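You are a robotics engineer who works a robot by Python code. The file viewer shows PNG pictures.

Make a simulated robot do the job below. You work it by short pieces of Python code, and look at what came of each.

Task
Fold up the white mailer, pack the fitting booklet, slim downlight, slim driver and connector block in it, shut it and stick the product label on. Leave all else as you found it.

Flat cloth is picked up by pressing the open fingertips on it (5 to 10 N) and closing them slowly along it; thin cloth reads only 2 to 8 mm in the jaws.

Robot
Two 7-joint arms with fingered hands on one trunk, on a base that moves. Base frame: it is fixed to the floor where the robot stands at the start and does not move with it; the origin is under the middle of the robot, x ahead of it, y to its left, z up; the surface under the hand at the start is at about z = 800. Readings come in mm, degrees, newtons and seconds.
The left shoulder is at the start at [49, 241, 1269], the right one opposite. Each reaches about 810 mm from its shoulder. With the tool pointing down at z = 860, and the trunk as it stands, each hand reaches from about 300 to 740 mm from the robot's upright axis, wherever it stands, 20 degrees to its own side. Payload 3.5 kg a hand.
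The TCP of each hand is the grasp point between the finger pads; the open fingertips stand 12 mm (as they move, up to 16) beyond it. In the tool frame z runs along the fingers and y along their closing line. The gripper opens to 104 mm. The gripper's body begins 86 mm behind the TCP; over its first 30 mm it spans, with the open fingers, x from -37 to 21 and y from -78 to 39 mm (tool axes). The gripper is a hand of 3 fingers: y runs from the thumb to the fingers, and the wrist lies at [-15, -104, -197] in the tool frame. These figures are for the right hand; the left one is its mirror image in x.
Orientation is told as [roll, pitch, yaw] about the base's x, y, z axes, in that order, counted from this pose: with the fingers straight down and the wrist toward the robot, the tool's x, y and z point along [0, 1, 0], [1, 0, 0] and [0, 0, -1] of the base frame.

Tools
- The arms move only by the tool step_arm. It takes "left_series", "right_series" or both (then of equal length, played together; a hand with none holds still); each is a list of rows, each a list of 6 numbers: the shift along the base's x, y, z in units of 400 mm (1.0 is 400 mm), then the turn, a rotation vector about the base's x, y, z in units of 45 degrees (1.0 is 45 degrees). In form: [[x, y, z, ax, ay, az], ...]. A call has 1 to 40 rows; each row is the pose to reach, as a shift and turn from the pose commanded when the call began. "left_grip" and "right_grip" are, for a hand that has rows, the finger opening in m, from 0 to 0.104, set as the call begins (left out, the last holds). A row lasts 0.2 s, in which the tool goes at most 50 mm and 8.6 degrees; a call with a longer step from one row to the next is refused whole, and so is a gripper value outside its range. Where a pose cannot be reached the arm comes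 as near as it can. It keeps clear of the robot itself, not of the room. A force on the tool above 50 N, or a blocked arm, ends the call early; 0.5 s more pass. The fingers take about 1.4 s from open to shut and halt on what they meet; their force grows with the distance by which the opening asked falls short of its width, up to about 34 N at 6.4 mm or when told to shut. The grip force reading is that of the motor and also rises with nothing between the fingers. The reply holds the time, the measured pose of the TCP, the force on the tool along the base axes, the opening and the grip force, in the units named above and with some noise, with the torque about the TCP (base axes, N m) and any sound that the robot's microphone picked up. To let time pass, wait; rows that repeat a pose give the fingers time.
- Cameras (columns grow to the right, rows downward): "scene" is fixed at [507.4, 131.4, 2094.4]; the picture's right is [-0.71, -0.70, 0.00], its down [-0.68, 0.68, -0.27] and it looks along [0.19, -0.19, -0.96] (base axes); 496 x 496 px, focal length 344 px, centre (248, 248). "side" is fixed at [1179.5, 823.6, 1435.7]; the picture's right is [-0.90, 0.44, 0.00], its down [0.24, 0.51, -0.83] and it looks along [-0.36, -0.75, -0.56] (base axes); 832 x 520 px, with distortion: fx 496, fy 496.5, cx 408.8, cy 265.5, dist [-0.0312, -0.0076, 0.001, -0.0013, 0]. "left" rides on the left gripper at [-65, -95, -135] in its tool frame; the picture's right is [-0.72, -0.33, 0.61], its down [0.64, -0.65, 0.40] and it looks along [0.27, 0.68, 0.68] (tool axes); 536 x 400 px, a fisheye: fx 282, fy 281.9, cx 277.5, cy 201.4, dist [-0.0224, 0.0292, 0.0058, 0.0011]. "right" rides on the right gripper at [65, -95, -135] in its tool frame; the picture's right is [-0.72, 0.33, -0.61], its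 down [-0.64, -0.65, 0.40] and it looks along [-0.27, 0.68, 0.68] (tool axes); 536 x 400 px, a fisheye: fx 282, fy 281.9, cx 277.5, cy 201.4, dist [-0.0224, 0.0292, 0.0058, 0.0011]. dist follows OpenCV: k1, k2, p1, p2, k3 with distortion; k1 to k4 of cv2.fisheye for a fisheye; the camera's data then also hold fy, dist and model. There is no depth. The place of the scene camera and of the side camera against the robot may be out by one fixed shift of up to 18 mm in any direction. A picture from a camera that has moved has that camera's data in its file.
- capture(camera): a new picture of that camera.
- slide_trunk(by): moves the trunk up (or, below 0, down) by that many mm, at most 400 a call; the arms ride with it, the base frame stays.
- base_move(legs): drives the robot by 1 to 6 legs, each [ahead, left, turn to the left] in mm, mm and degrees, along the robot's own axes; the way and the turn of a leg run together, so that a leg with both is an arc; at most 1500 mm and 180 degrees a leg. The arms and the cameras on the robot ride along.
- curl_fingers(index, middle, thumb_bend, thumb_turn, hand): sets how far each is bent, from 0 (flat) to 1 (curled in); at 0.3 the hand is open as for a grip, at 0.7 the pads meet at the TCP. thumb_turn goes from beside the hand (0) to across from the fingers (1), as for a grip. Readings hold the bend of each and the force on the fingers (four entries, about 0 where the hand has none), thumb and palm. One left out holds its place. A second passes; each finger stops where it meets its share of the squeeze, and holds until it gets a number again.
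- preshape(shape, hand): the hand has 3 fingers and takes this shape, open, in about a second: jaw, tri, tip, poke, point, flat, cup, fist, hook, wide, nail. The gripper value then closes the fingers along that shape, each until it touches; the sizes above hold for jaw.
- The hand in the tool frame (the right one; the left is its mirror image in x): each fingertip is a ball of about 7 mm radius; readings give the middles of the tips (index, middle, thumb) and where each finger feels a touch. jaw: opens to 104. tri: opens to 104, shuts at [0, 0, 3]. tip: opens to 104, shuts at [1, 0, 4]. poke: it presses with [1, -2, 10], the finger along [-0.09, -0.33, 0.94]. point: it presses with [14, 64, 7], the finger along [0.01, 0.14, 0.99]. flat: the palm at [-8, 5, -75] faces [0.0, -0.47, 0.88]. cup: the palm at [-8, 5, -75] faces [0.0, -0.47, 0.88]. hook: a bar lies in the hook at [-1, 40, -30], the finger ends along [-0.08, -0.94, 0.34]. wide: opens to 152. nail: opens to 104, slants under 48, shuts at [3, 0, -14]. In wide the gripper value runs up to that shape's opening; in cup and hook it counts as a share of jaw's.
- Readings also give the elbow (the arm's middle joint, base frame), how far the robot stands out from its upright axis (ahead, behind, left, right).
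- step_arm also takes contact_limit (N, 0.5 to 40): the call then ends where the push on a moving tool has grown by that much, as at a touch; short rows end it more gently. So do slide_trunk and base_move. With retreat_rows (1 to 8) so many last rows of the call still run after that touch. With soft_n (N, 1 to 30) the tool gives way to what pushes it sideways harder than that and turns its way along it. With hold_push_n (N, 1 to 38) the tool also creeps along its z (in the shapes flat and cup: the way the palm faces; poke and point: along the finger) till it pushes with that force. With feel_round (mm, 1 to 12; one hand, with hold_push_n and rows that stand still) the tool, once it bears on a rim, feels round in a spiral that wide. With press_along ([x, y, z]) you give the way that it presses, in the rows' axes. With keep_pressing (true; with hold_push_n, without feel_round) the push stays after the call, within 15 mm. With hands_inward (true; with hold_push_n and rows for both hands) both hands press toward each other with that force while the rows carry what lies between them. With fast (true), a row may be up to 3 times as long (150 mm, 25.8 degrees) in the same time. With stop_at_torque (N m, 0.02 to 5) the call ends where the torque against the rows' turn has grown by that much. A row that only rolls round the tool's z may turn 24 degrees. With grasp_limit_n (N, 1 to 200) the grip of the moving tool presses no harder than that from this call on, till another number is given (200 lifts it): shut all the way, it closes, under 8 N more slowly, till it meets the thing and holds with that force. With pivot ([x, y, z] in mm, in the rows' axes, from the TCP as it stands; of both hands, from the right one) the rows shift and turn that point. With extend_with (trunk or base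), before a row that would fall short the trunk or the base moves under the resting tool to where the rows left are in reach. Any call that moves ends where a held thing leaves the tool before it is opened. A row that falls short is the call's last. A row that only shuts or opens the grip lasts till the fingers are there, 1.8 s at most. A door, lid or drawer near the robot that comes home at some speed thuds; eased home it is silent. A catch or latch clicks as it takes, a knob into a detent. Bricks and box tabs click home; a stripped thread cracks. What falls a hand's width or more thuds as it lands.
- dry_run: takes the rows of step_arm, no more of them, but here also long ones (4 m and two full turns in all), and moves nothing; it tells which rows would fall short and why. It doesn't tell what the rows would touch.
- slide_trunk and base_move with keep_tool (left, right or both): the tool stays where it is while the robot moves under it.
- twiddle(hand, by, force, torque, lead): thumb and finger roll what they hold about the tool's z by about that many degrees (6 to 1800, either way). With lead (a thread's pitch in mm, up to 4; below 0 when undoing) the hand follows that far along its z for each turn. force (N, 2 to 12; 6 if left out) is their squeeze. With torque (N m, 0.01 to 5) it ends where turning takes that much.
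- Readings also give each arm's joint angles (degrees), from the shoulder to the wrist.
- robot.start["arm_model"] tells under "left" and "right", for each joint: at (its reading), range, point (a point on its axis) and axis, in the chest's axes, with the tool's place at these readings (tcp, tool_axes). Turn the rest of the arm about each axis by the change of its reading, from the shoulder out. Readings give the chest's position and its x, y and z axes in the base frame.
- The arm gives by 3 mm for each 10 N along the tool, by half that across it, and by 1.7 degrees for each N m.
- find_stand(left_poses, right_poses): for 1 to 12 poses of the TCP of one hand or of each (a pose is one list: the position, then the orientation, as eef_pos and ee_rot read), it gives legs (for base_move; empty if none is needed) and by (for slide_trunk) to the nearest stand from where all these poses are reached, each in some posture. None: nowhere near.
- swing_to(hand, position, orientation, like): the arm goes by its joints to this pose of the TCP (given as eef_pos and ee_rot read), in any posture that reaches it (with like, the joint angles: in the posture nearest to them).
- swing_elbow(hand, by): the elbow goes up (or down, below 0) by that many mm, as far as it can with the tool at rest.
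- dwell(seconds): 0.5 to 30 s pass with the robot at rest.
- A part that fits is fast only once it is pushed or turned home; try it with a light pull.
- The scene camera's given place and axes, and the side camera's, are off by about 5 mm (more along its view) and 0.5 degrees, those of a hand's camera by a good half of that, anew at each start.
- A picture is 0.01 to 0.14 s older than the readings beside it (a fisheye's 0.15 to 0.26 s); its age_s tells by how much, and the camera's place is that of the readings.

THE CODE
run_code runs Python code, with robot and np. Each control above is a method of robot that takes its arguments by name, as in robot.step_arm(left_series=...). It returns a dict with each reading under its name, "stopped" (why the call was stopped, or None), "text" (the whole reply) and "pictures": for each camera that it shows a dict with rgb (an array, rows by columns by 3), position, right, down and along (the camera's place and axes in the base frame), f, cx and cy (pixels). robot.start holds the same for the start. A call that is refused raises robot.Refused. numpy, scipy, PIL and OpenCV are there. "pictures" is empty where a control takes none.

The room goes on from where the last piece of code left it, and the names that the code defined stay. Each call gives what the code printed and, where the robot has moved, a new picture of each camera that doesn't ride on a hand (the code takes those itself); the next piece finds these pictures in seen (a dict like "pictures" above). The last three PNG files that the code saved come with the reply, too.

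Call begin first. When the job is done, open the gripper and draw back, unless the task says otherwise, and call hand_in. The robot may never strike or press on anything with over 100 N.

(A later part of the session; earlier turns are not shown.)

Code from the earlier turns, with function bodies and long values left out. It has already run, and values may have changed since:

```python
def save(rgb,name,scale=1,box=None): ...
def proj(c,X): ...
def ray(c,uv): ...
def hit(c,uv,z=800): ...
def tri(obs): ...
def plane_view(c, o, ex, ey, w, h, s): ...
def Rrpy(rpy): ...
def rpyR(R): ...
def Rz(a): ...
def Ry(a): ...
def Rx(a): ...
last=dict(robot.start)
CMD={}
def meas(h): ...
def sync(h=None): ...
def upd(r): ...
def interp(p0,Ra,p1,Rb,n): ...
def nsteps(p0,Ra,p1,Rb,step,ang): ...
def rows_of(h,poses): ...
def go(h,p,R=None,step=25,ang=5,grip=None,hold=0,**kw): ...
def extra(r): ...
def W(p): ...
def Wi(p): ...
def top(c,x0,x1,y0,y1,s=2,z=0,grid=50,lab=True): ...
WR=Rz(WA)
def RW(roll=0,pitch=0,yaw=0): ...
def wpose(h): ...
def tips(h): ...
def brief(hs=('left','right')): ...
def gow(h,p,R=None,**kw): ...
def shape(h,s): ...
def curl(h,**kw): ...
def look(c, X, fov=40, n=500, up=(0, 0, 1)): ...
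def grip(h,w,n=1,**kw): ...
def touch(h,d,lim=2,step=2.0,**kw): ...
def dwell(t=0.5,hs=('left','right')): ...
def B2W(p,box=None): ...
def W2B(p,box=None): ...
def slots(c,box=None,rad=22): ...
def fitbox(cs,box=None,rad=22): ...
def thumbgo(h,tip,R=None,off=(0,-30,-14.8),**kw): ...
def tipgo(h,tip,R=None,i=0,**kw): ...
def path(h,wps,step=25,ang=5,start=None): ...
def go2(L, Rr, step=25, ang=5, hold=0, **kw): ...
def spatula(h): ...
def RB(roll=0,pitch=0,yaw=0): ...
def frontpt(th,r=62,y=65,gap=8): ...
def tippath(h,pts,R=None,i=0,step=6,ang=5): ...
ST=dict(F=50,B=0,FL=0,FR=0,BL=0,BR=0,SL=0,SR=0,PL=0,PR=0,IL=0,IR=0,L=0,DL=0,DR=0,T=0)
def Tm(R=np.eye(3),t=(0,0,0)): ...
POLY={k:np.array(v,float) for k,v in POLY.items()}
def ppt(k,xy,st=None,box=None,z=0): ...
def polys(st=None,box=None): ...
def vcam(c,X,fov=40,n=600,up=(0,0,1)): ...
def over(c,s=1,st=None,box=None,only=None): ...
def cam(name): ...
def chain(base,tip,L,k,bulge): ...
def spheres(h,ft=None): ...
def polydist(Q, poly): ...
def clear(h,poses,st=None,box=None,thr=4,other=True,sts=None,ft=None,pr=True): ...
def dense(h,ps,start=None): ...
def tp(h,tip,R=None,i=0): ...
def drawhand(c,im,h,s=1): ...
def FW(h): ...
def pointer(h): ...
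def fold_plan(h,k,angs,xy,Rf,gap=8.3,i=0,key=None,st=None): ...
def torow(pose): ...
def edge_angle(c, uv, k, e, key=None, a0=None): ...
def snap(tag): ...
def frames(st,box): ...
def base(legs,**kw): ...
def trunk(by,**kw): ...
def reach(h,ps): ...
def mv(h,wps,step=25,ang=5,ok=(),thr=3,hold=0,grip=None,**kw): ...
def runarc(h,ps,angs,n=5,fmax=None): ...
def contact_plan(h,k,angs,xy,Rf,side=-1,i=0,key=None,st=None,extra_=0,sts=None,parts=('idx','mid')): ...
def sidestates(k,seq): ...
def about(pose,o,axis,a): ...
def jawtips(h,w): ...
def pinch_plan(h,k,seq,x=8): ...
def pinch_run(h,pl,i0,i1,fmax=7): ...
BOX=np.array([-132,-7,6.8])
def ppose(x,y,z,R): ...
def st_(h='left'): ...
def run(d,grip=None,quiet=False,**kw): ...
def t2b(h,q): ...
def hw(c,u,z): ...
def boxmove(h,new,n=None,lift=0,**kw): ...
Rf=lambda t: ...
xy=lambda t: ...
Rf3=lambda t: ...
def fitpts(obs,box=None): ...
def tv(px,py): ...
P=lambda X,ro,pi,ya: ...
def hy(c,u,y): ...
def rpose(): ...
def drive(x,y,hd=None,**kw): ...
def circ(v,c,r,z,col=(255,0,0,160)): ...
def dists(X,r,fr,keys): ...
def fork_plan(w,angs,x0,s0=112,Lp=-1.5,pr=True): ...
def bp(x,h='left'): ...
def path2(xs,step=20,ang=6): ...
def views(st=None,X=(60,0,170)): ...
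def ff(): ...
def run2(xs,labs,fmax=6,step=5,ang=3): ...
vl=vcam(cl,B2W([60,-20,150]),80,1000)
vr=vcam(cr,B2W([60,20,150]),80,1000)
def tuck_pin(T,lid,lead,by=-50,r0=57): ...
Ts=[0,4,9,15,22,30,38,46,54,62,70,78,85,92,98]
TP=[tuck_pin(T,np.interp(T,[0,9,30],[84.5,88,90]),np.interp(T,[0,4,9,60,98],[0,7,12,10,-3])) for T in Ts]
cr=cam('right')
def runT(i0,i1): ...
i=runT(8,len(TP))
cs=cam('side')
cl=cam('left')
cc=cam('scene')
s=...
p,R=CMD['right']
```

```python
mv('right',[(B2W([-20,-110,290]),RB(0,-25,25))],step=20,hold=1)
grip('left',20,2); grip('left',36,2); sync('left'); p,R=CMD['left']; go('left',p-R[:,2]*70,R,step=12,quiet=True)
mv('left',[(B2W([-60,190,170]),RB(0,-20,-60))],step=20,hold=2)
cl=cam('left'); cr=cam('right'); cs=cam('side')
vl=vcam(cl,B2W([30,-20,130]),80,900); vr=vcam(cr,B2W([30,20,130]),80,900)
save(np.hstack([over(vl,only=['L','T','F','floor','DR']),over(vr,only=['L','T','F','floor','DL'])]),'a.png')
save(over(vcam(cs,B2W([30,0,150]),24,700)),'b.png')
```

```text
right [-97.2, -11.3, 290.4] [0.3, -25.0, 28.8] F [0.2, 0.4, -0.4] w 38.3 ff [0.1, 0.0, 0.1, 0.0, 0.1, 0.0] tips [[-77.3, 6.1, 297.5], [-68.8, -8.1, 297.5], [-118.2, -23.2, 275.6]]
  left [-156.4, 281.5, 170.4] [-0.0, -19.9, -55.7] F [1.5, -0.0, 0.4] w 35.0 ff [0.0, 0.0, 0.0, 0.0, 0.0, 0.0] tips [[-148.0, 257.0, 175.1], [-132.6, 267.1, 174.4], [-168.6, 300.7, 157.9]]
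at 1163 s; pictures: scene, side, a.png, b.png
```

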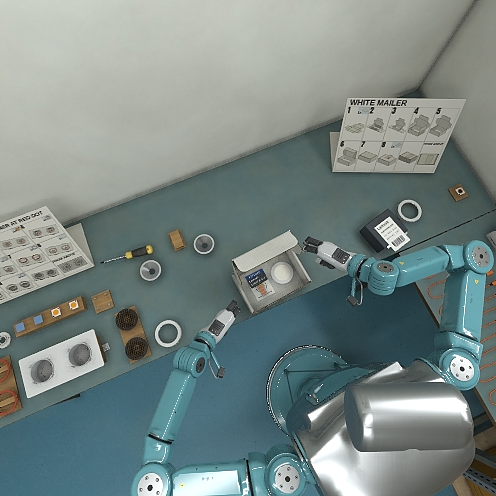

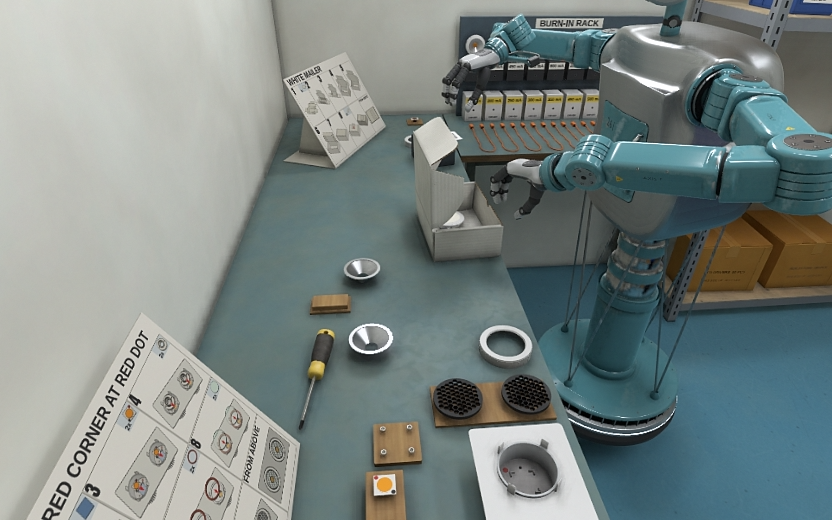

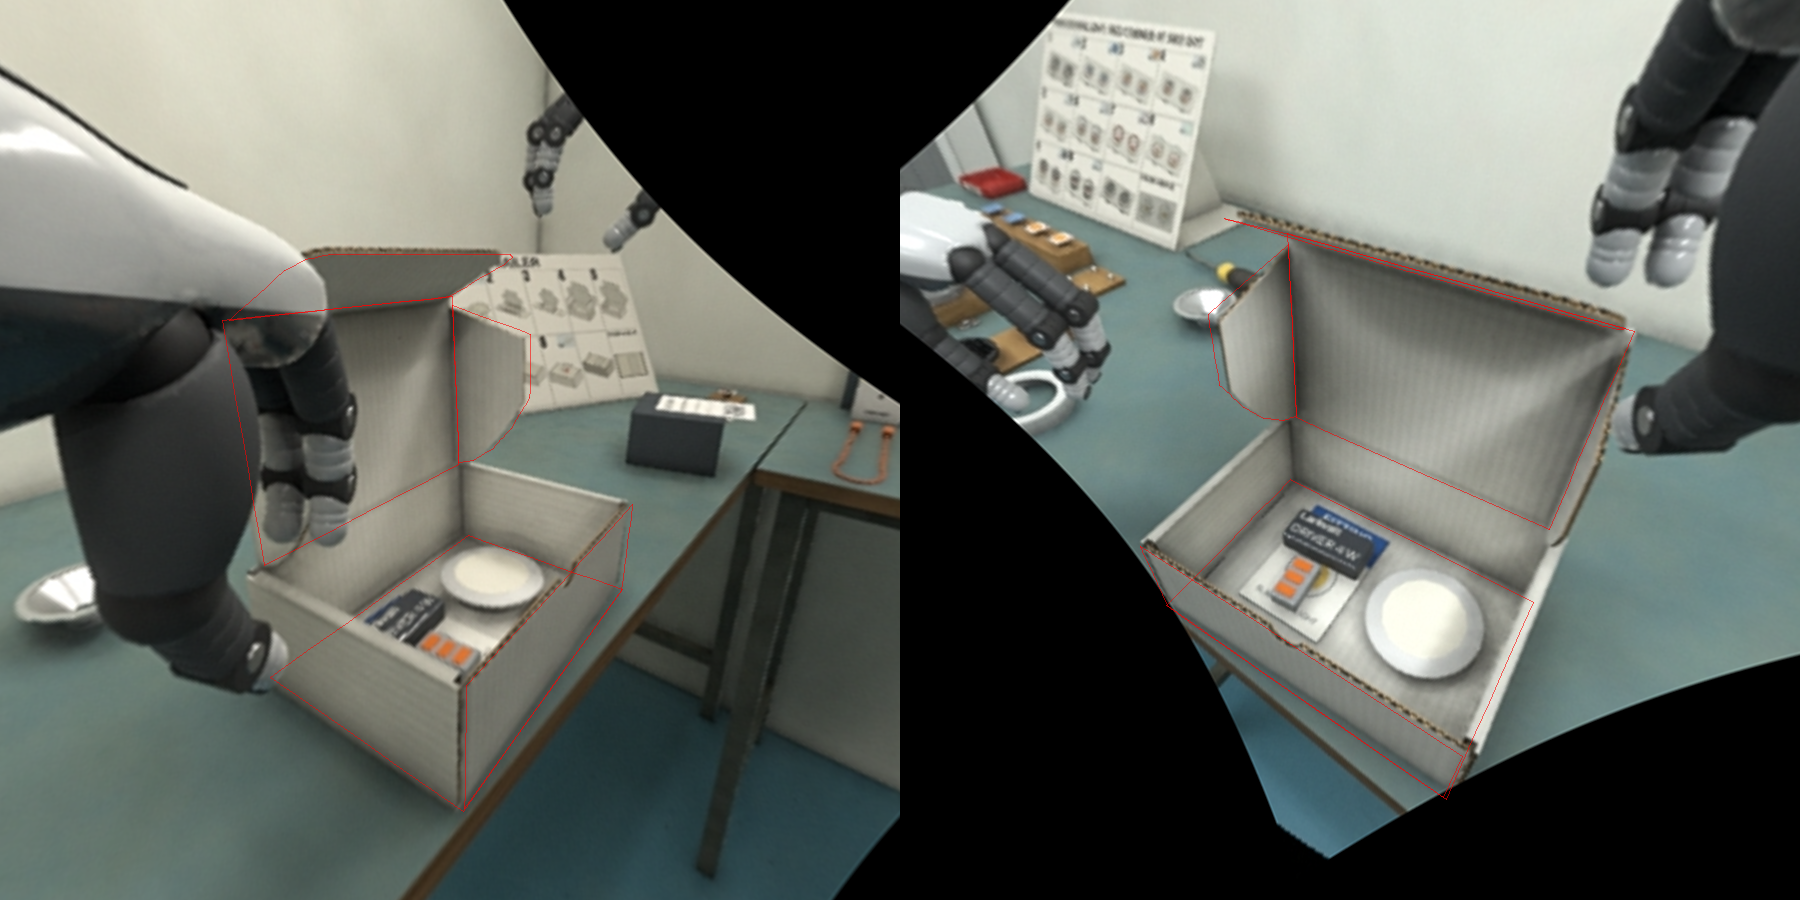

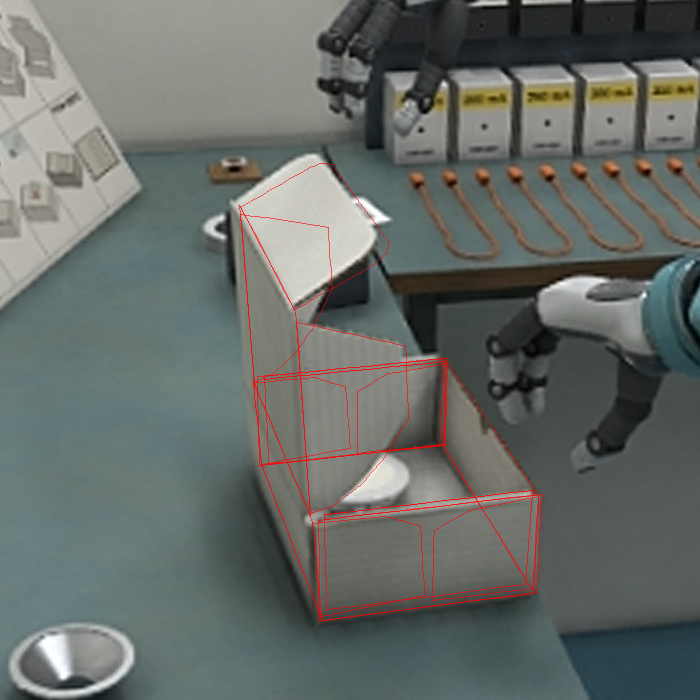

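```python
BOX[:]=fitpts([(vl,[-78,118,0.5],(459,808)),(vl,[-78,118,81],(458,684)),(vl,[-78,-118,81],(629,503)),(vl,[78,118,81],(248,573)),(vr,[-78,-118,81],(578,750)),(vr,[-78,118,81],(243,544))])
ST.update(B=86,L=0,T=62); POLY['T']=np.array(POLY['T'])*[72.5/74,1]
def cst(th,T,B=88): return dict(ST,B=B,L=180-th-B,T=T,DL=np.interp(th,[50,80],[88,82]),DR=np.interp(th,[50,80],[88,82]))
def thumb_pose(s,r0,pit,w,by=0,off=8.8):
    R=RB(0,pit,0); X=ppt('T',[r0,by],s,z=-off); return (W(X-WR.T@R@np.array(jawtips('right',w)[2])),R)
def corner_pose(s,r0,w,by=0,gap=0):
    nm,C,r=spheres('right',jawtips('right',w)); fi=np.array([n.startswith(('idx','mid')) for n in nm]); M=frames(s,BOX)['L']
    for pit in np.arange(-60,40,0.5):
        p,R=thumb_pose(s,r0,pit,w,by); Q=(Wi(p+C[fi]@R.T)-M[:3,3])@M[:3,:3]
        if (-Q[:,2]-r[fi]-1.3).min()<=gap: return (p,R),pit,Q[4,0]
wv=78; CP=[]
for th,T,r0,pit in ((94,62,36,-10),(88,65,36,-10),(82,68,36,-10),(76,70,36,-10),(70,72,36,-10),(64,73,36,-10),(58,74,36,-10),(52,75,36,-10),(46,77,37,-10)):
    s=cst(th,T,np.interp(th,[70,94],[89,86])); CP.append((thumb_pose(s,r0,pit,wv),s,(th,T)))
for th,T,r0 in ((42,82,40),(39,88,43),(36,94,46),(34,99,49),(32,103,51),(30.5,106,52),(28.5,106,50),(26.5,105,46),(24.5,103,42)):
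    s=cst(th,T,89); P_,pit,sf=corner_pose(s,r0,wv); CP.append((P_,s,(th,T)))
for (p,R),s,l in CP:
    q=W2B(ppt('T',[72.5,0],s,z=-1.3))
    print(l,W2B(Wi(p)).round(0),'pit',round(np.degrees(np.arcsin(-(R[:,1])[2])),1),'tip',q[[0,2]].round(1),'wrist',Wi(p+R@[-15,-104,-197]).round(),clear('right',[(p,R)],st=s,thr=6,ft=jawtips('right',wv),other=False,pr=False))
print(reach('right',[c[0] for c in CP]))
```

```text
[-78.5  98.6   4.8] [-0.  1.  2. -1. -1. -4. -1. -1.  0.  1. -2. -3.]
(94, 62) [113.   0. 266.] pit -10.0 tip [ 31.8 268. ] wrist [-101.   82.  442.] {'T': (-0.0, 'thD', 0)}
(88, 65) [ 92.  -0. 262.] pit -10.0 tip [  9.6 258.3] wrist [-122.   80.  438.] {'T': (-0.0, 'thD', 0)}
(82, 68) [ 72.   0. 256.] pit -10.0 tip [-10.8 246.3] wrist [-141.   78.  432.] {'T': (0.0, 'thD', 0)}
(76, 70) [ 54.   0. 248.] pit -10.0 tip [-29.2 233.4] wrist [-160.   77.  424.] {'T': (-0.0, 'thD', 0)}
(70, 72) [ 37.   0. 238.] pit -10.0 tip [-45.8 218.7] wrist [-177.   75.  414.] {'T': (-0.0, 'thD', 0)}
(64, 73) [ 21.   0. 228.] pit -10.0 tip [-59.5 203.7] wrist [-192.   74.  404.] {'T': (-0.0, 'thD', 0)}
(58, 74) [  8.   0. 216.] pit -10.0 tip [-71.5 187.5] wrist [-206.   73.  392.] {'T': (-0.0, 'thD', 0)}
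(52, 75) [ -5.  -0. 202.] pit -10.0 tip [-81.5 170.1] wrist [-218.   72.  378.] {'T': (-0.0, 'thD', 0)}
(46, 77) [-16.   0. 186.] pit -10.0 tip [-89.  150.7] wrist [-230.   71.  362.] {'T': (-0.0, 'thD', 0)}
(42, 82) [-48.   0. 203.] pit -60.0 tip [-89.8 133.8] wrist [-347.   61.  211.] {'T': (0.0, 'thD', 0)}
(39, 88) [-26.  -0. 145.] pit 5.5 tip [-87.1 119.5] wrist [-188.   74.  351.] {'L': (-0.3, 'idxD', 0), 'T': (0.0, 'thD', 0)}
(36, 94) [-28.   0. 136.] pit -0.5 tip [-82.8 106.4] wrist [-210.   73.  332.] {'L': (-0.1, 'midD', 0), 'T': (0.0, 'thD', 0)}
(34, 99) [-28.  -0. 129.] pit -5.0 tip [-78.1  97.7] wrist [-226.   71.  316.] {'L': (-0.1, 'midD', 0), 'T': (-0.0, 'thD', 0)}
(32, 103) [-28.  -0. 123.] pit -8.5 tip [-74.   90.3] wrist [-236.   70.  302.] {'L': (-0.1, 'midD', 0), 'T': (0.0, 'thD', 0)}
(30.5, 106) [-27.   0. 118.] pit -10.5 tip [-70.6  85.3] wrist [-242.   70.  293.] {'L': (-0.2, 'midD', 0), 'T': (0.0, 'thD', 0)}
(28.5, 106) [-27.   0. 115.] pit -11.0 tip [-70.7  80.1] wrist [-244.   70.  289.] {'L': (-0.2, 'midD', 0), 'T': (0.0, 'thD', 0)}
(26.5, 105) [-28.   0. 114.] pit -10.0 tip [-71.9  75.1] wrist [-241.   70.  290.] {'L': (-0.3, 'midD', 0), 'T': (-0.0, 'thD', 0)}
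(24.5, 103) [-29.  -0. 112.] pit -9.0 tip [-74.2  70.4] wrist [-239.   70.  290.] {'L': (-0.5, 'midD', 0), 'T': (-0.0, 'thD', 0)}
every row is in reach
at 1163 s; pictures: scene, side
```

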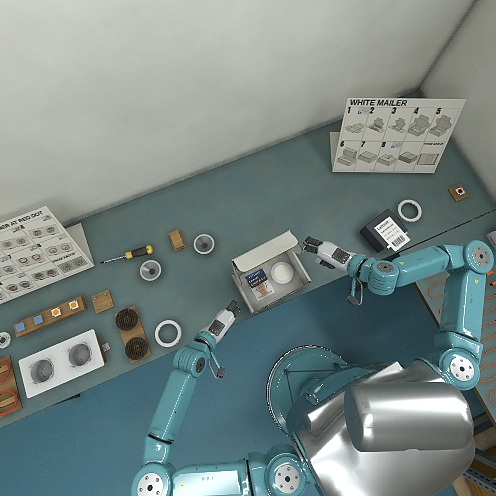

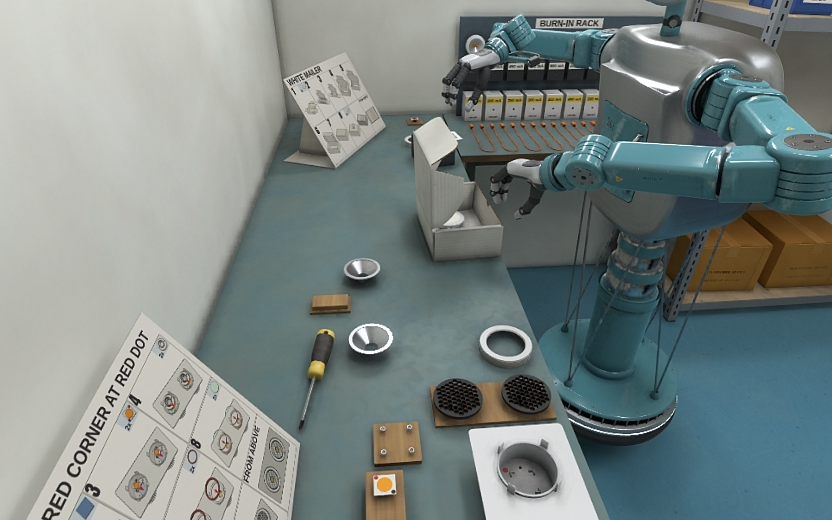

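```python
def corner_pose(s,r0,w,by=0,gap=0):
    nm,C,r=spheres('right',jawtips('right',w)); fi=np.array([n.startswith(('idx','mid')) for n in nm]); M=frames(s,BOX)['L']
    for pit in np.arange(-28,40,0.5):
        p,R=thumb_pose(s,r0,pit,w,by); Q=(Wi(p+C[fi]@R.T)-M[:3,3])@M[:3,:3]
        if (-Q[:,2]-r[fi]-1.3).min()<=gap: return (p,R),pit,Q[4,0]
def close_plan():
    CP=[]
    for th,T,r0,pit in ((94,62,36,-10),(88,65,36,-10),(82,68,36,-9),(76,70,36,-8),(70,72,36,-7),(64,73,36,-6),(58,74,36,-5),(52,75,36,-4),(46,77,37,-3),(42,82,40,-2),(39,88,43,-1)):
        s=cst(th,T,np.interp(th,[70,94],[89,86])); CP.append((thumb_pose(s,r0,pit,wv),s,(th,T)))
    for th,T,r0 in ((36,94,46),(34,99,49),(32,103,51),(30.5,106,52),(28.5,106,50),(26.5,105,46),(24.5,103,42)):
        s=cst(th,T,89); P_,pit,sf=corner_pose(s,r0,wv); CP.append((P_,s,(th,T)))
    return CP
CP=close_plan()
mv('left',[(B2W([-70,230,170]),RB(0,-10,-65))],step=25)
mv('right',[(B2W([-20,-110,320]),RB(0,-15,25))],step=25,grip=wv)
drive(-597,88,-8); brief()
mv('left',[(B2W([-30,215,150]),RB(0,-15,-70))],step=25,grip=90)
(p,R),s,l=CP[0]
mv('right',[(Wi(p)+[-15,-10,50],R),(Wi(p)+[0,0,10],R),(Wi(p),R)],step=15,ok=('T',))
def runC(i0,i1,fmax=8):
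    for i in range(i0,i1):
        (p,R),s,l=CP[i]; r=go('right',p,R,step=5,ang=3,quiet=True); print(l,FW('right'),ff(),FW('left'))
        if r['stopped'] or max(last['right_finger forces'])>fmax: print('ABORT'); return i
    return i
def viewsC(s):
    cs=cam('side'); cl=cam('left'); cr=cam('right'); cc=cam('scene')
    save(np.hstack([over(vcam(cl,B2W([20,30,120]),80,800),st=s,only=['L','T','F']),over(vcam(cr,B2W([-30,0,110]),95,800),st=s,only=['L','T','F'])]),'a.png')
    save(np.hstack([over(vcam(cc,B2W([0,0,100]),20,700,(1,0,0)),st=s,only=['L','T','SL','SR','F']),over(vcam(cs,B2W([0,60,120]),20,700),st=s,only=['L','T','SL','DL'])]),'b.png')
i=runC(1,6); viewsC(CP[i][1])
```

```text
left [-169.6, 321.5, 167.6] [0.3, -9.9, -60.3] F [0.5, -0.1, 0.2] w 35.0 ff [0.1, 0.1, 0.0, 0.0, 0.0, 0.0] tips [[-163.0, 296.0, 167.8], [-147.0, 305.1, 167.2], [-181.2, 343.2, 159.3]]
  right [-89.6, -10.8, 319.6] [0.1, -15.1, 29.5] F [-0.8, -0.1, 0.0] w 78.8 ff [0.1, 0.1, 0.0, 0.0, 0.1, 0.0] tips [[-52.6, 16.4, 327.6], [-44.6, 1.4, 327.0], [-128.7, -31.9, 304.9]]
base [-596.8   83.8    0. ] -7.899999999999999
  left [-111.2, 254.9, 168.7] [-0.0, -10.1, -72.3] F [-0.2, -0.7, -0.1] w 35.0 ff [0.1, 0.0, 0.1, 0.0, 0.1, 0.0] tips [[-110.0, 228.5, 169.1], [-92.5, 234.0, 168.4], [-118.0, 278.4, 160.3]]
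  right [-103.0, -88.6, 318.7] [0.0, -15.2, 17.2] F [-0.7, 0.9, 0.3] w 78.9 ff [0.1, 0.1, 0.0, 0.0, 0.0, 0.1] tips [[-61.0, -69.9, 326.7], [-56.5, -86.3, 326.2], [-145.6, -100.9, 303.9]]
  left [-127.0, 310.6, 151.1] [0.1, -14.7, -65.3] F [-0.1, -0.0, 0.7] w 90.9 ff [0.0, 0.0, 0.0, 0.1, 0.0, 0.0] tips [[-111.6, 261.1, 160.2], [-96.5, 269.2, 160.1], [-147.9, 356.2, 134.9]]
  clearance right {'T': (0.6, 'thD', 55)} of 56
  right [34.4, 107.6, 266.6] [0.1, -10.0, 5.0] F [0.7, -0.2, 0.2] w 78.9 ff [0.1, 0.0, 0.0, 0.0, 0.0, 0.0] tips [[79.9, 117.1, 270.5], [80.9, 100.2, 270.0], [-11.0, 104.6, 255.9]]
(88, 65) [0.6 0.6 0.2] l[0.0, 0.1, 0.1] r[0.0, 0.0, 1.1] [-0.   0.3 -1.4]
(82, 68) [0.4 0.5 1.1] l[0.0, 0.0, 0.0] r[0.1, 0.1, 2.0] [ 0.3 -0.7  0.6]
(76, 70) [0.5 0.2 1.6] l[0.0, 0.1, 0.0] r[0.0, 0.1, 1.6] [-0.3 -0.  -0.4]
(70, 72) [ 0.8 -0.   1.6] l[0.0, 0.0, 0.1] r[0.0, 0.0, 1.8] [ 0.2 -0.1  0. ]
(64, 73) [0.6 0.4 2.8] l[0.0, 0.1, 0.0] r[0.0, 0.1, 2.6] [ 0.3 -0.4  0.4]
at 1180 s; pictures: scene, side, a.png, b.png
```

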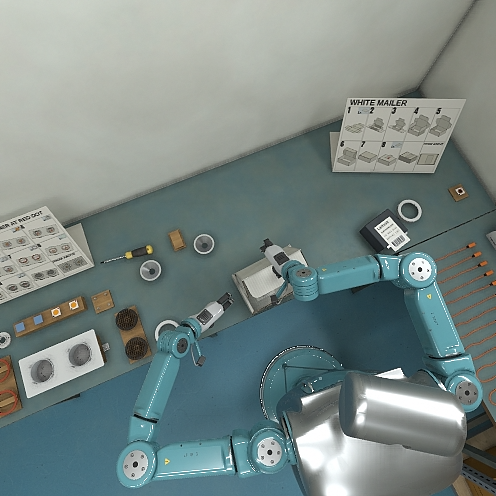

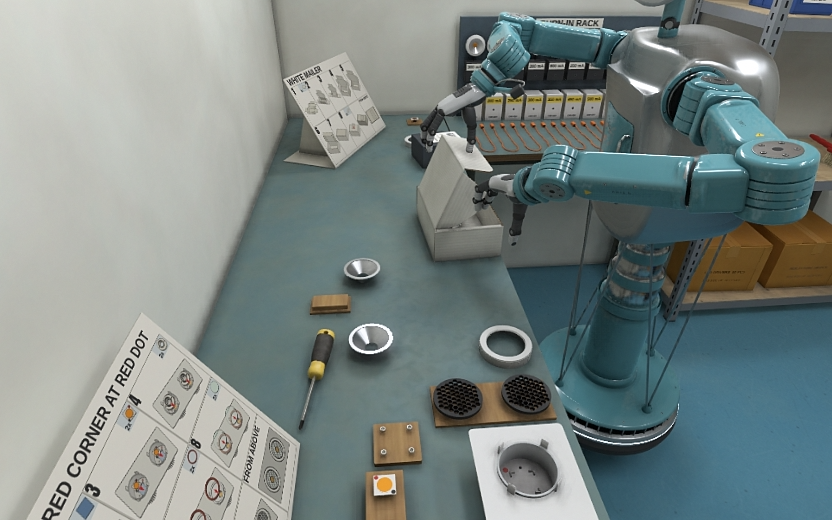

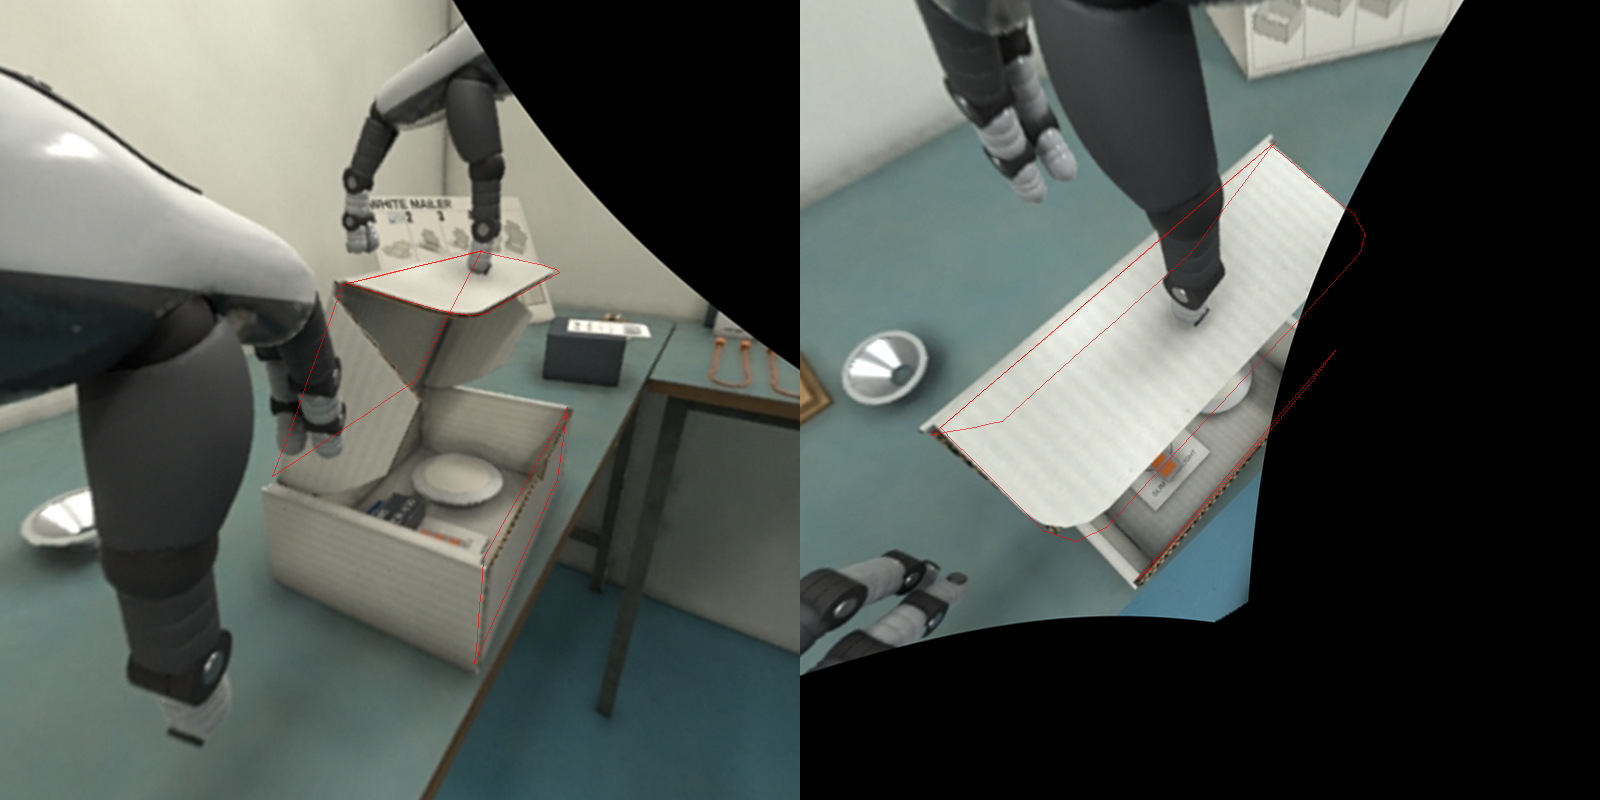

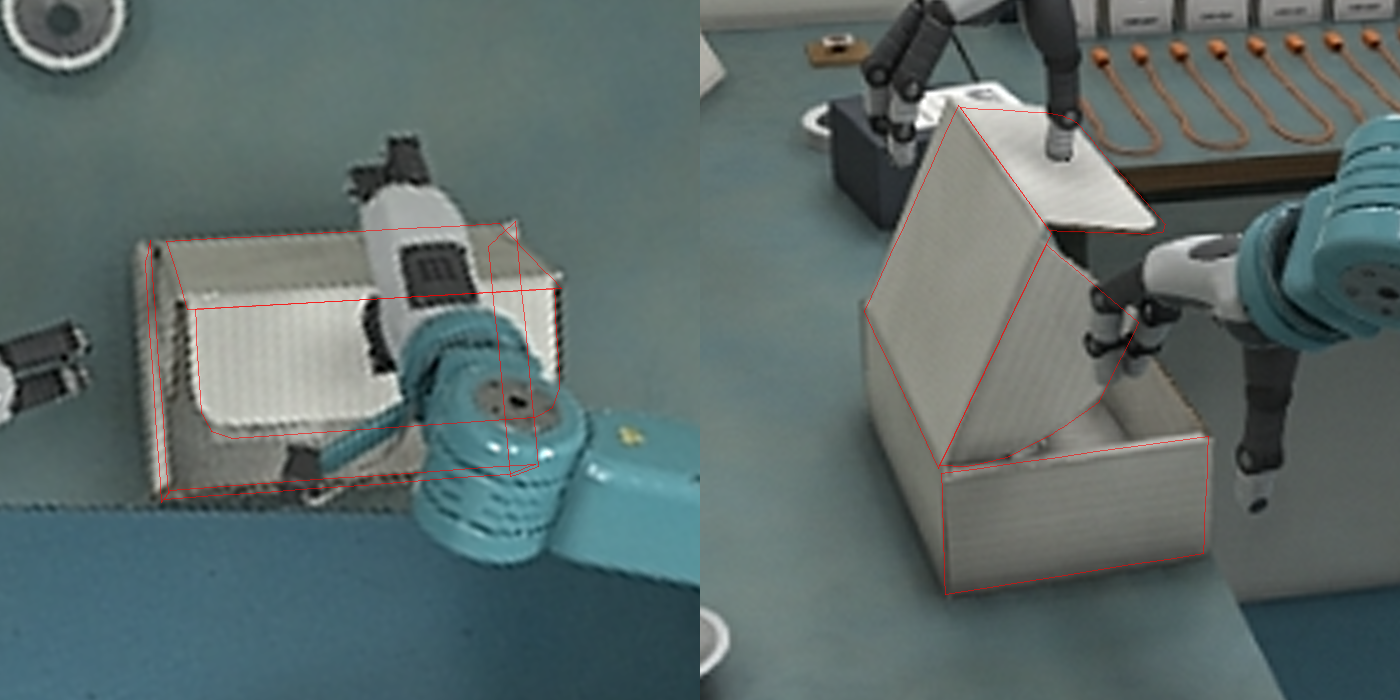

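```python
cl=cam('left'); a=np.hstack([vcam(cl,B2W([50,108,85]),30,600)['rgb'],vcam(cl,B2W([50,-108,85]),20,600)['rgb']])
i=runC(6,8,fmax=4.5)
cl=cam('left'); b=np.hstack([vcam(cl,B2W([40,108,85]),30,600)['rgb'],vcam(cl,B2W([40,-108,85]),20,600)['rgb']])
save(np.vstack([a,b]),'a.png')
```

```text
(58, 74) [ 0.3 -1.1  2.4] l[0.0, 0.1, 0.0] r[0.1, 0.0, 2.4] [ 0.5 -0.2 -0.6]
(52, 75) [ 1.1 -1.2  3.6] l[0.1, 0.0, 0.0] r[0.0, 0.0, 2.4] [-0.3  0.2  0.4]
at 1182 s; pictures: scene, side, a.png
```

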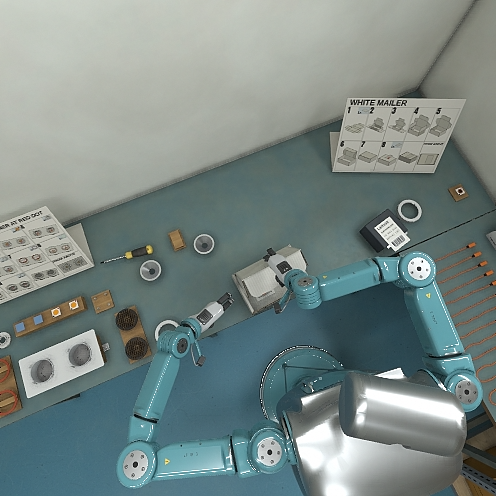

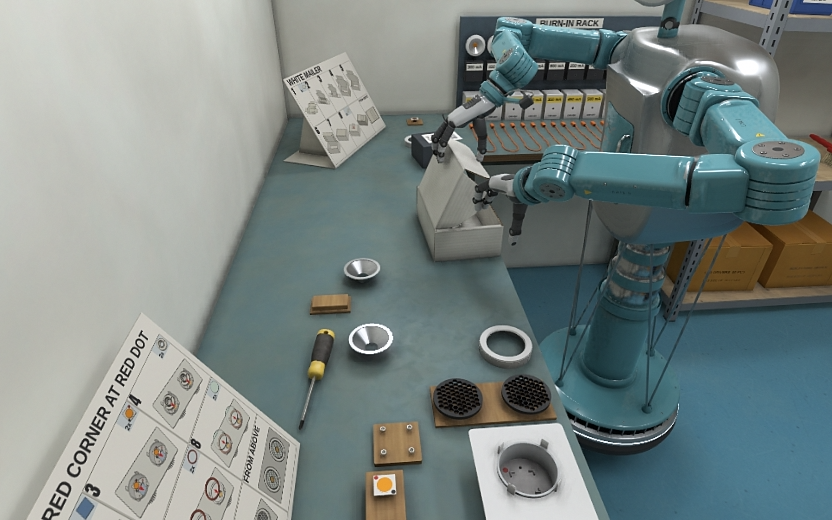

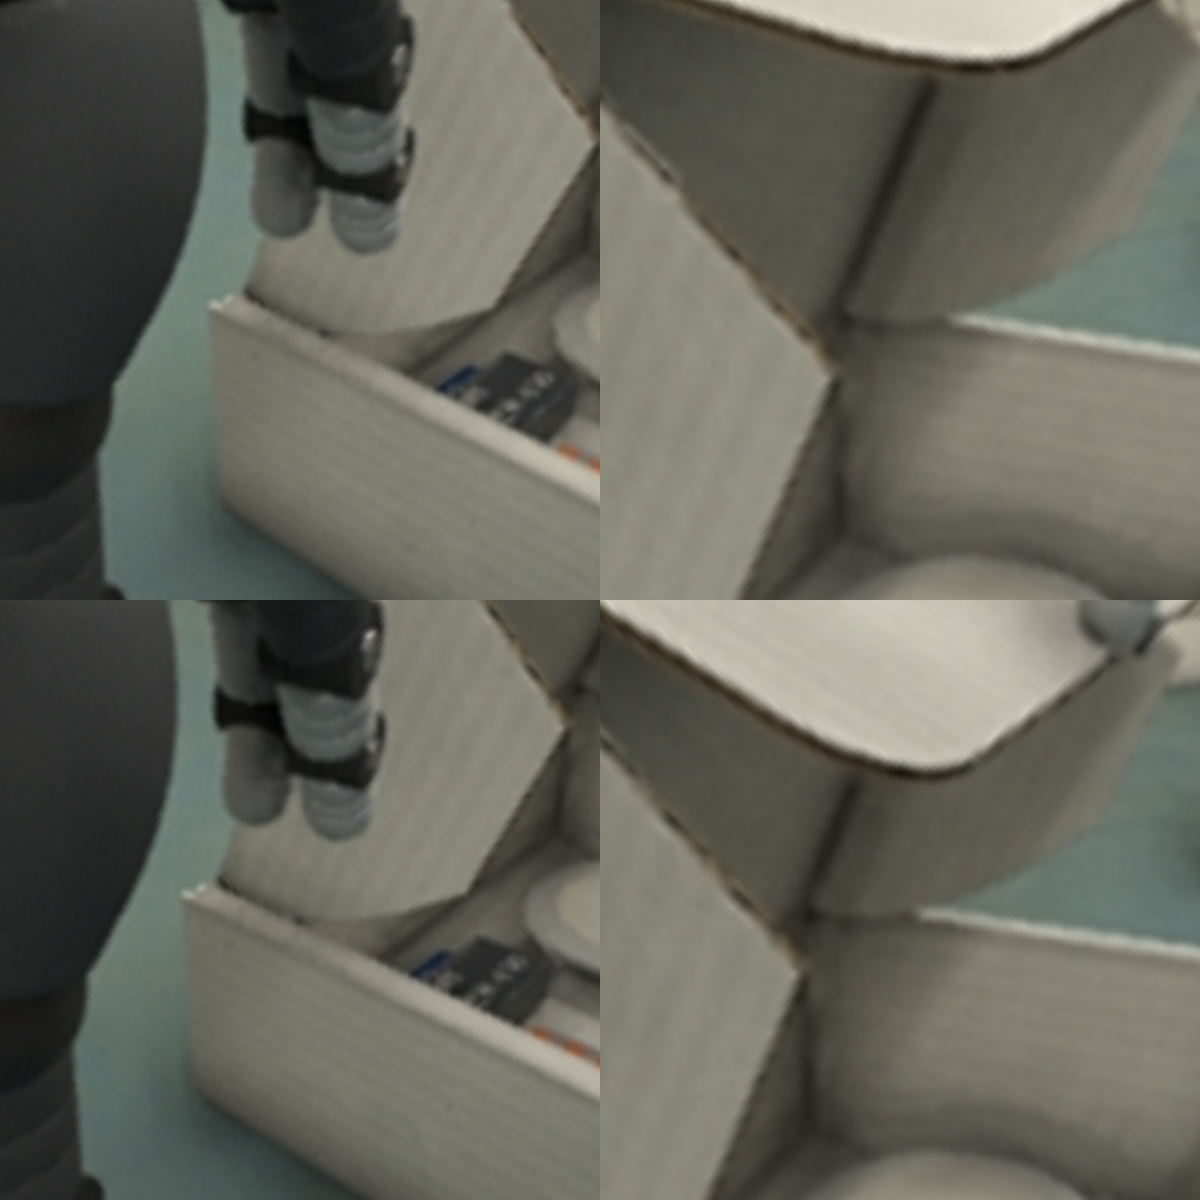

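```python
for i in (6,5,4,3,2,1,0):
    (p,R),s,l=CP[i]; r=go('right',p,R,step=8,ang=3,quiet=True); print(l,ff())
go('right',p+[0,0,40],R,step=10,quiet=True)
mv('right',[(B2W([20,-130,320]),RB(0,-10,45))],step=25,hold=2)
ST.update(B=86,L=4,T=62,DL=82,DR=82)
cl=cam('left'); cr=cam('right'); cs=cam('side')
vl=vcam(cl,B2W([30,0,130]),80,900); vr=vcam(cr,B2W([30,0,130]),80,900)
save(np.hstack([over(vl,only=['L','T','F','floor','DR','DL']),over(vr,only=['L','T','F','floor','DL','DR'])]),'a.png')
save(over(vcam(cs,B2W([30,0,150]),24,700)),'b.png')
```

```text
(58, 74) l[0.1, 0.0, 0.0] r[0.0, 0.1, 1.8]
(64, 73) l[0.0, 0.1, 0.0] r[0.1, 0.0, 1.7]
(70, 72) l[0.0, 0.1, 0.0] r[0.0, 0.0, 1.6]
(76, 70) l[0.0, 0.0, 0.0] r[0.0, 0.1, 1.8]
(82, 68) l[0.1, 0.0, 0.0] r[0.0, 0.1, 2.1]
(88, 65) l[0.0, 0.1, 0.0] r[0.0, 0.0, 1.9]
(94, 62) l[0.1, 0.0, 0.0] r[0.1, 0.1, 2.0]
  right [-47.2, -31.2, 321.1] [-0.1, -10.3, 49.8] F [-0.4, 0.3, 0.6] w 75.4 ff [0.0, 0.1, 0.0, 0.0, 0.0, 0.0] tips [[-21.6, 7.6, 325.2], [-9.0, -3.8, 324.7], [-76.6, -65.8, 310.6]]
at 1194 s; pictures: scene, side, a.png, b.png
```

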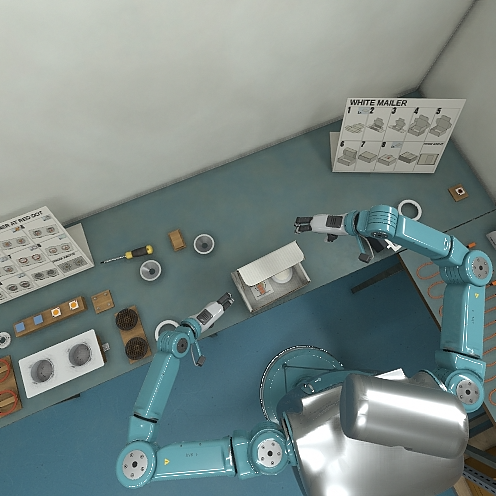

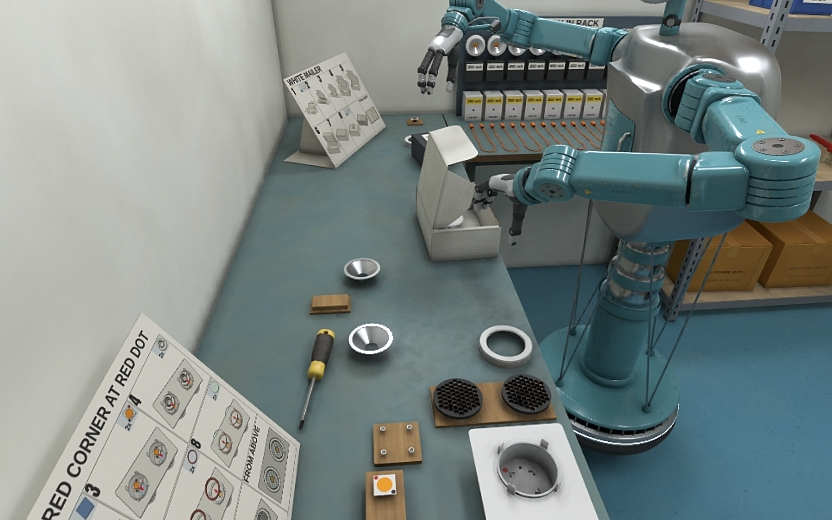

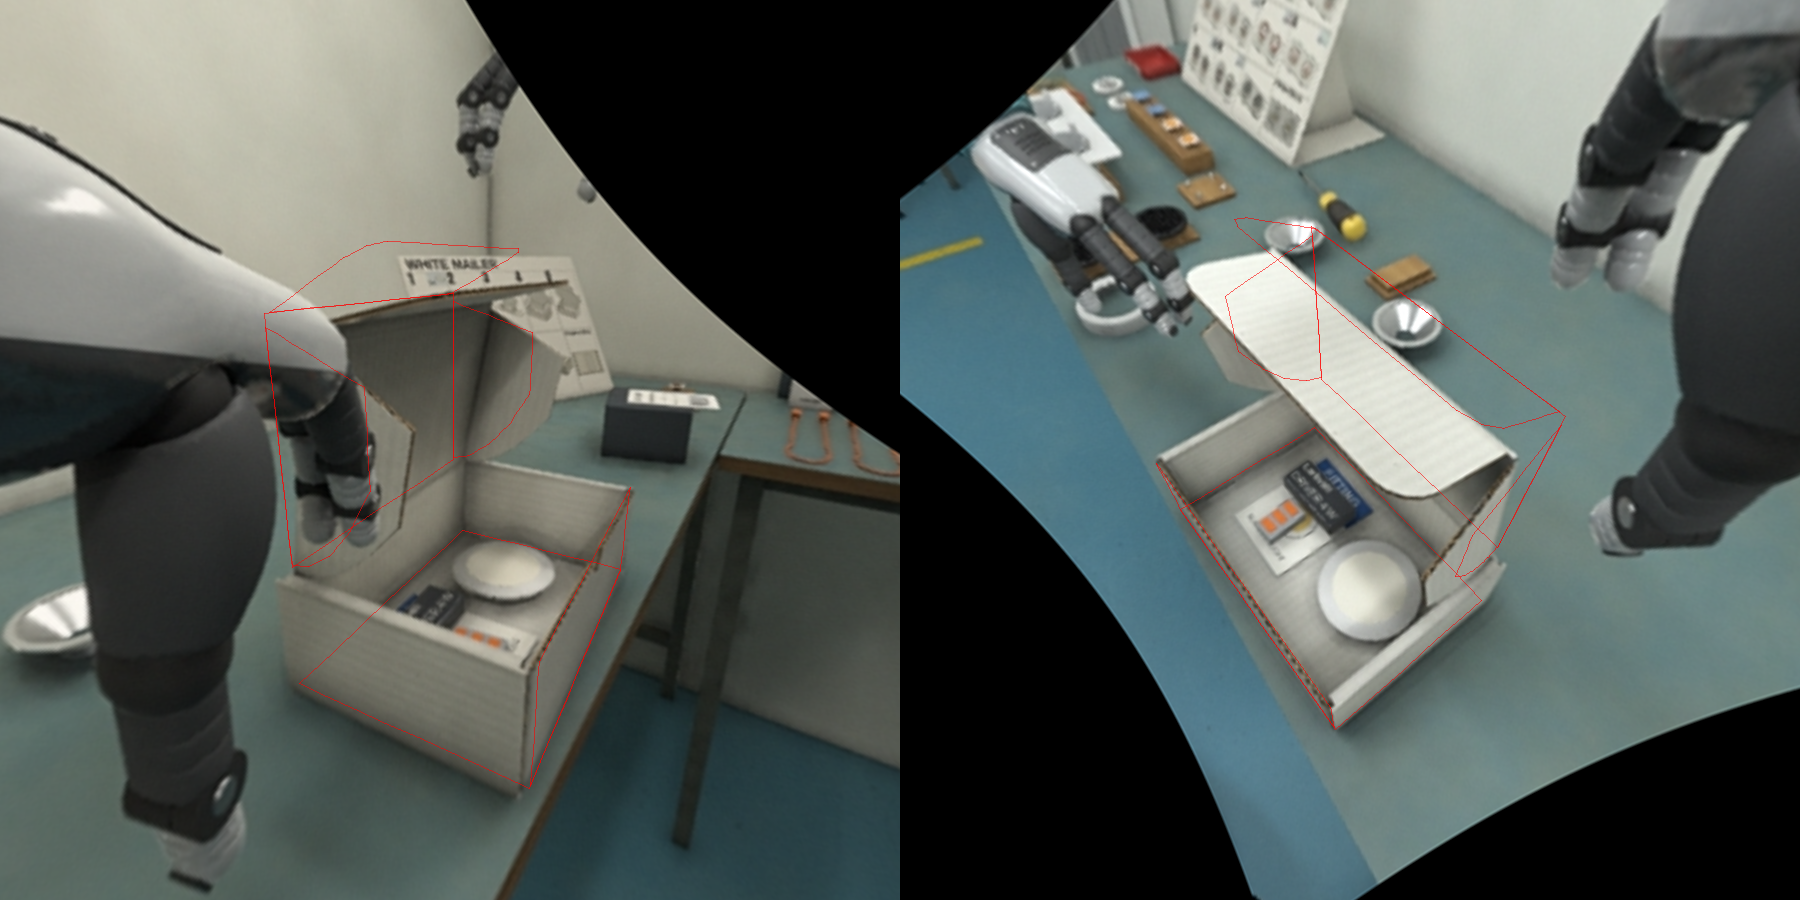

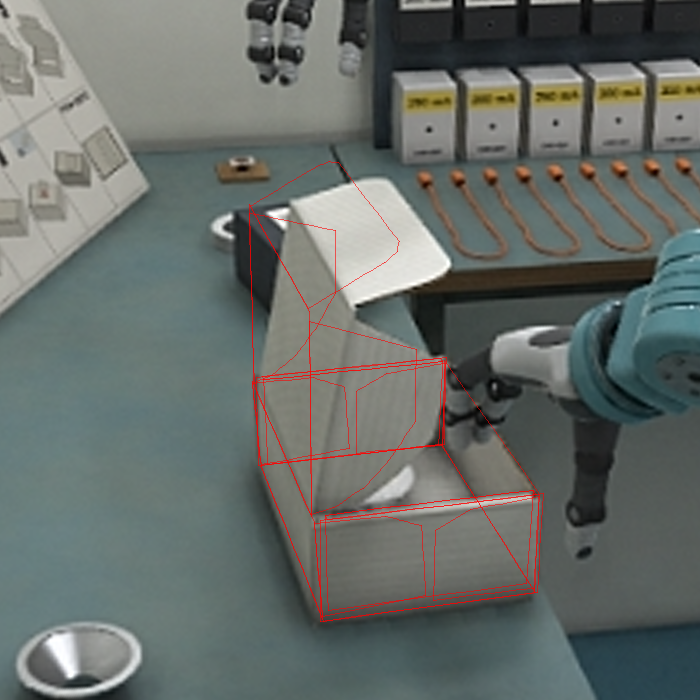

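```python
BOX[:]=fitpts([(vl,[-78,118,0.5],(522,796)),(vl,[-78,118,81],(525,671)),(vl,[-78,-118,81],(632,489)),(vl,[78,118,81],(279,580)),(vr,[-78,-118,81],(431,711)),(vr,[-78,118,81],(258,460)),(vr,[78,-118,81],(605,566))])
ST.update(B=87,L=13,T=64)
mv('left',[(B2W([-40,250,170]),RB(0,-15,-70))],step=25,grip=0)
mv('right',[(B2W([-30,-220,230]),RB(0,-20,60))],step=25,grip=0)
drive(-580,70,4); 
def flap_plan(angs,d0=45,s0=85):
    out={}
    for h,k,sg in (('left','DL',1),('right','DR',-1)):
        sts=[dict(ST,DL=a,DR=a) for a in angs]
        Rf=lambda a: RB(0,-55,-sg*np.interp(a,[80,125],[88,68]))
        nm,C,r=spheres(h); m=np.array([n in ('idxD','midD','thD') for n in nm]); ps=[]
        for a,s in zip(angs,sts):
            R=Rf(a); M=frames(s,BOX)[k]; p=ppt(k,[d0,-sg*s0],s)-WR.T@R@[0,0,4]; Q=(Wi(W(p)+C[m]@R.T)-M[:3,3])@M[:3,:3]
            dd=(Q[:,2]+r[m]+1.3).max(); ps.append((W(p-M[:3,2]*dd),R))
        out[h]=ps
    return out,sts
fa=[70,78,86,94,102,109,115,120,124]
FL_,fs=flap_plan(fa)
for h in FL_:
    pre=path(h,[(Wi(FL_[h][0][0]-FL_[h][0][1][:,2]*35),FL_[h][0][1]),(Wi(FL_[h][0][0]),FL_[h][0][1])],25,6)
    print(h,clear(h,FL_[h],sts=fs,thr=8,pr=False,other=False),clear(h,pre,thr=8,pr=False),reach(h,pre+FL_[h]))
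```

```text
[-77.4 100.6   3.6] [-1.  0.  4. -5.  2. -3. -1. -5. -3. -2. -3. -4.  1. -4.]
  left [-133.1, 345.8, 171.7] [-0.1, -15.2, -66.6] F [0.2, -0.2, 0.1] w 73.5 ff [0.0, 0.0, 0.0, 0.0, 0.1, 0.0] tips [[-121.4, 302.1, 179.6], [-105.8, 312.0, 178.7], [-149.8, 384.1, 157.3]]
  right [-93.5, -120.7, 230.6] [0.1, -20.1, 63.8] F [-0.3, 0.7, 0.0] w 34.9 ff [0.0, 0.0, 0.0, 0.0, 0.0, 0.0] tips [[-88.8, -96.9, 235.1], [-73.9, -105.6, 234.1], [-103.8, -141.0, 218.6]]
base [-580.1   71.8    0. ] 4.0
left {'DL': (-0.5, 'midM', 6)} {} every row is in reach
right {'DR': (-0.5, 'midM', 8)} {} every row is in reach
at 1200 s; pictures: scene, side
```

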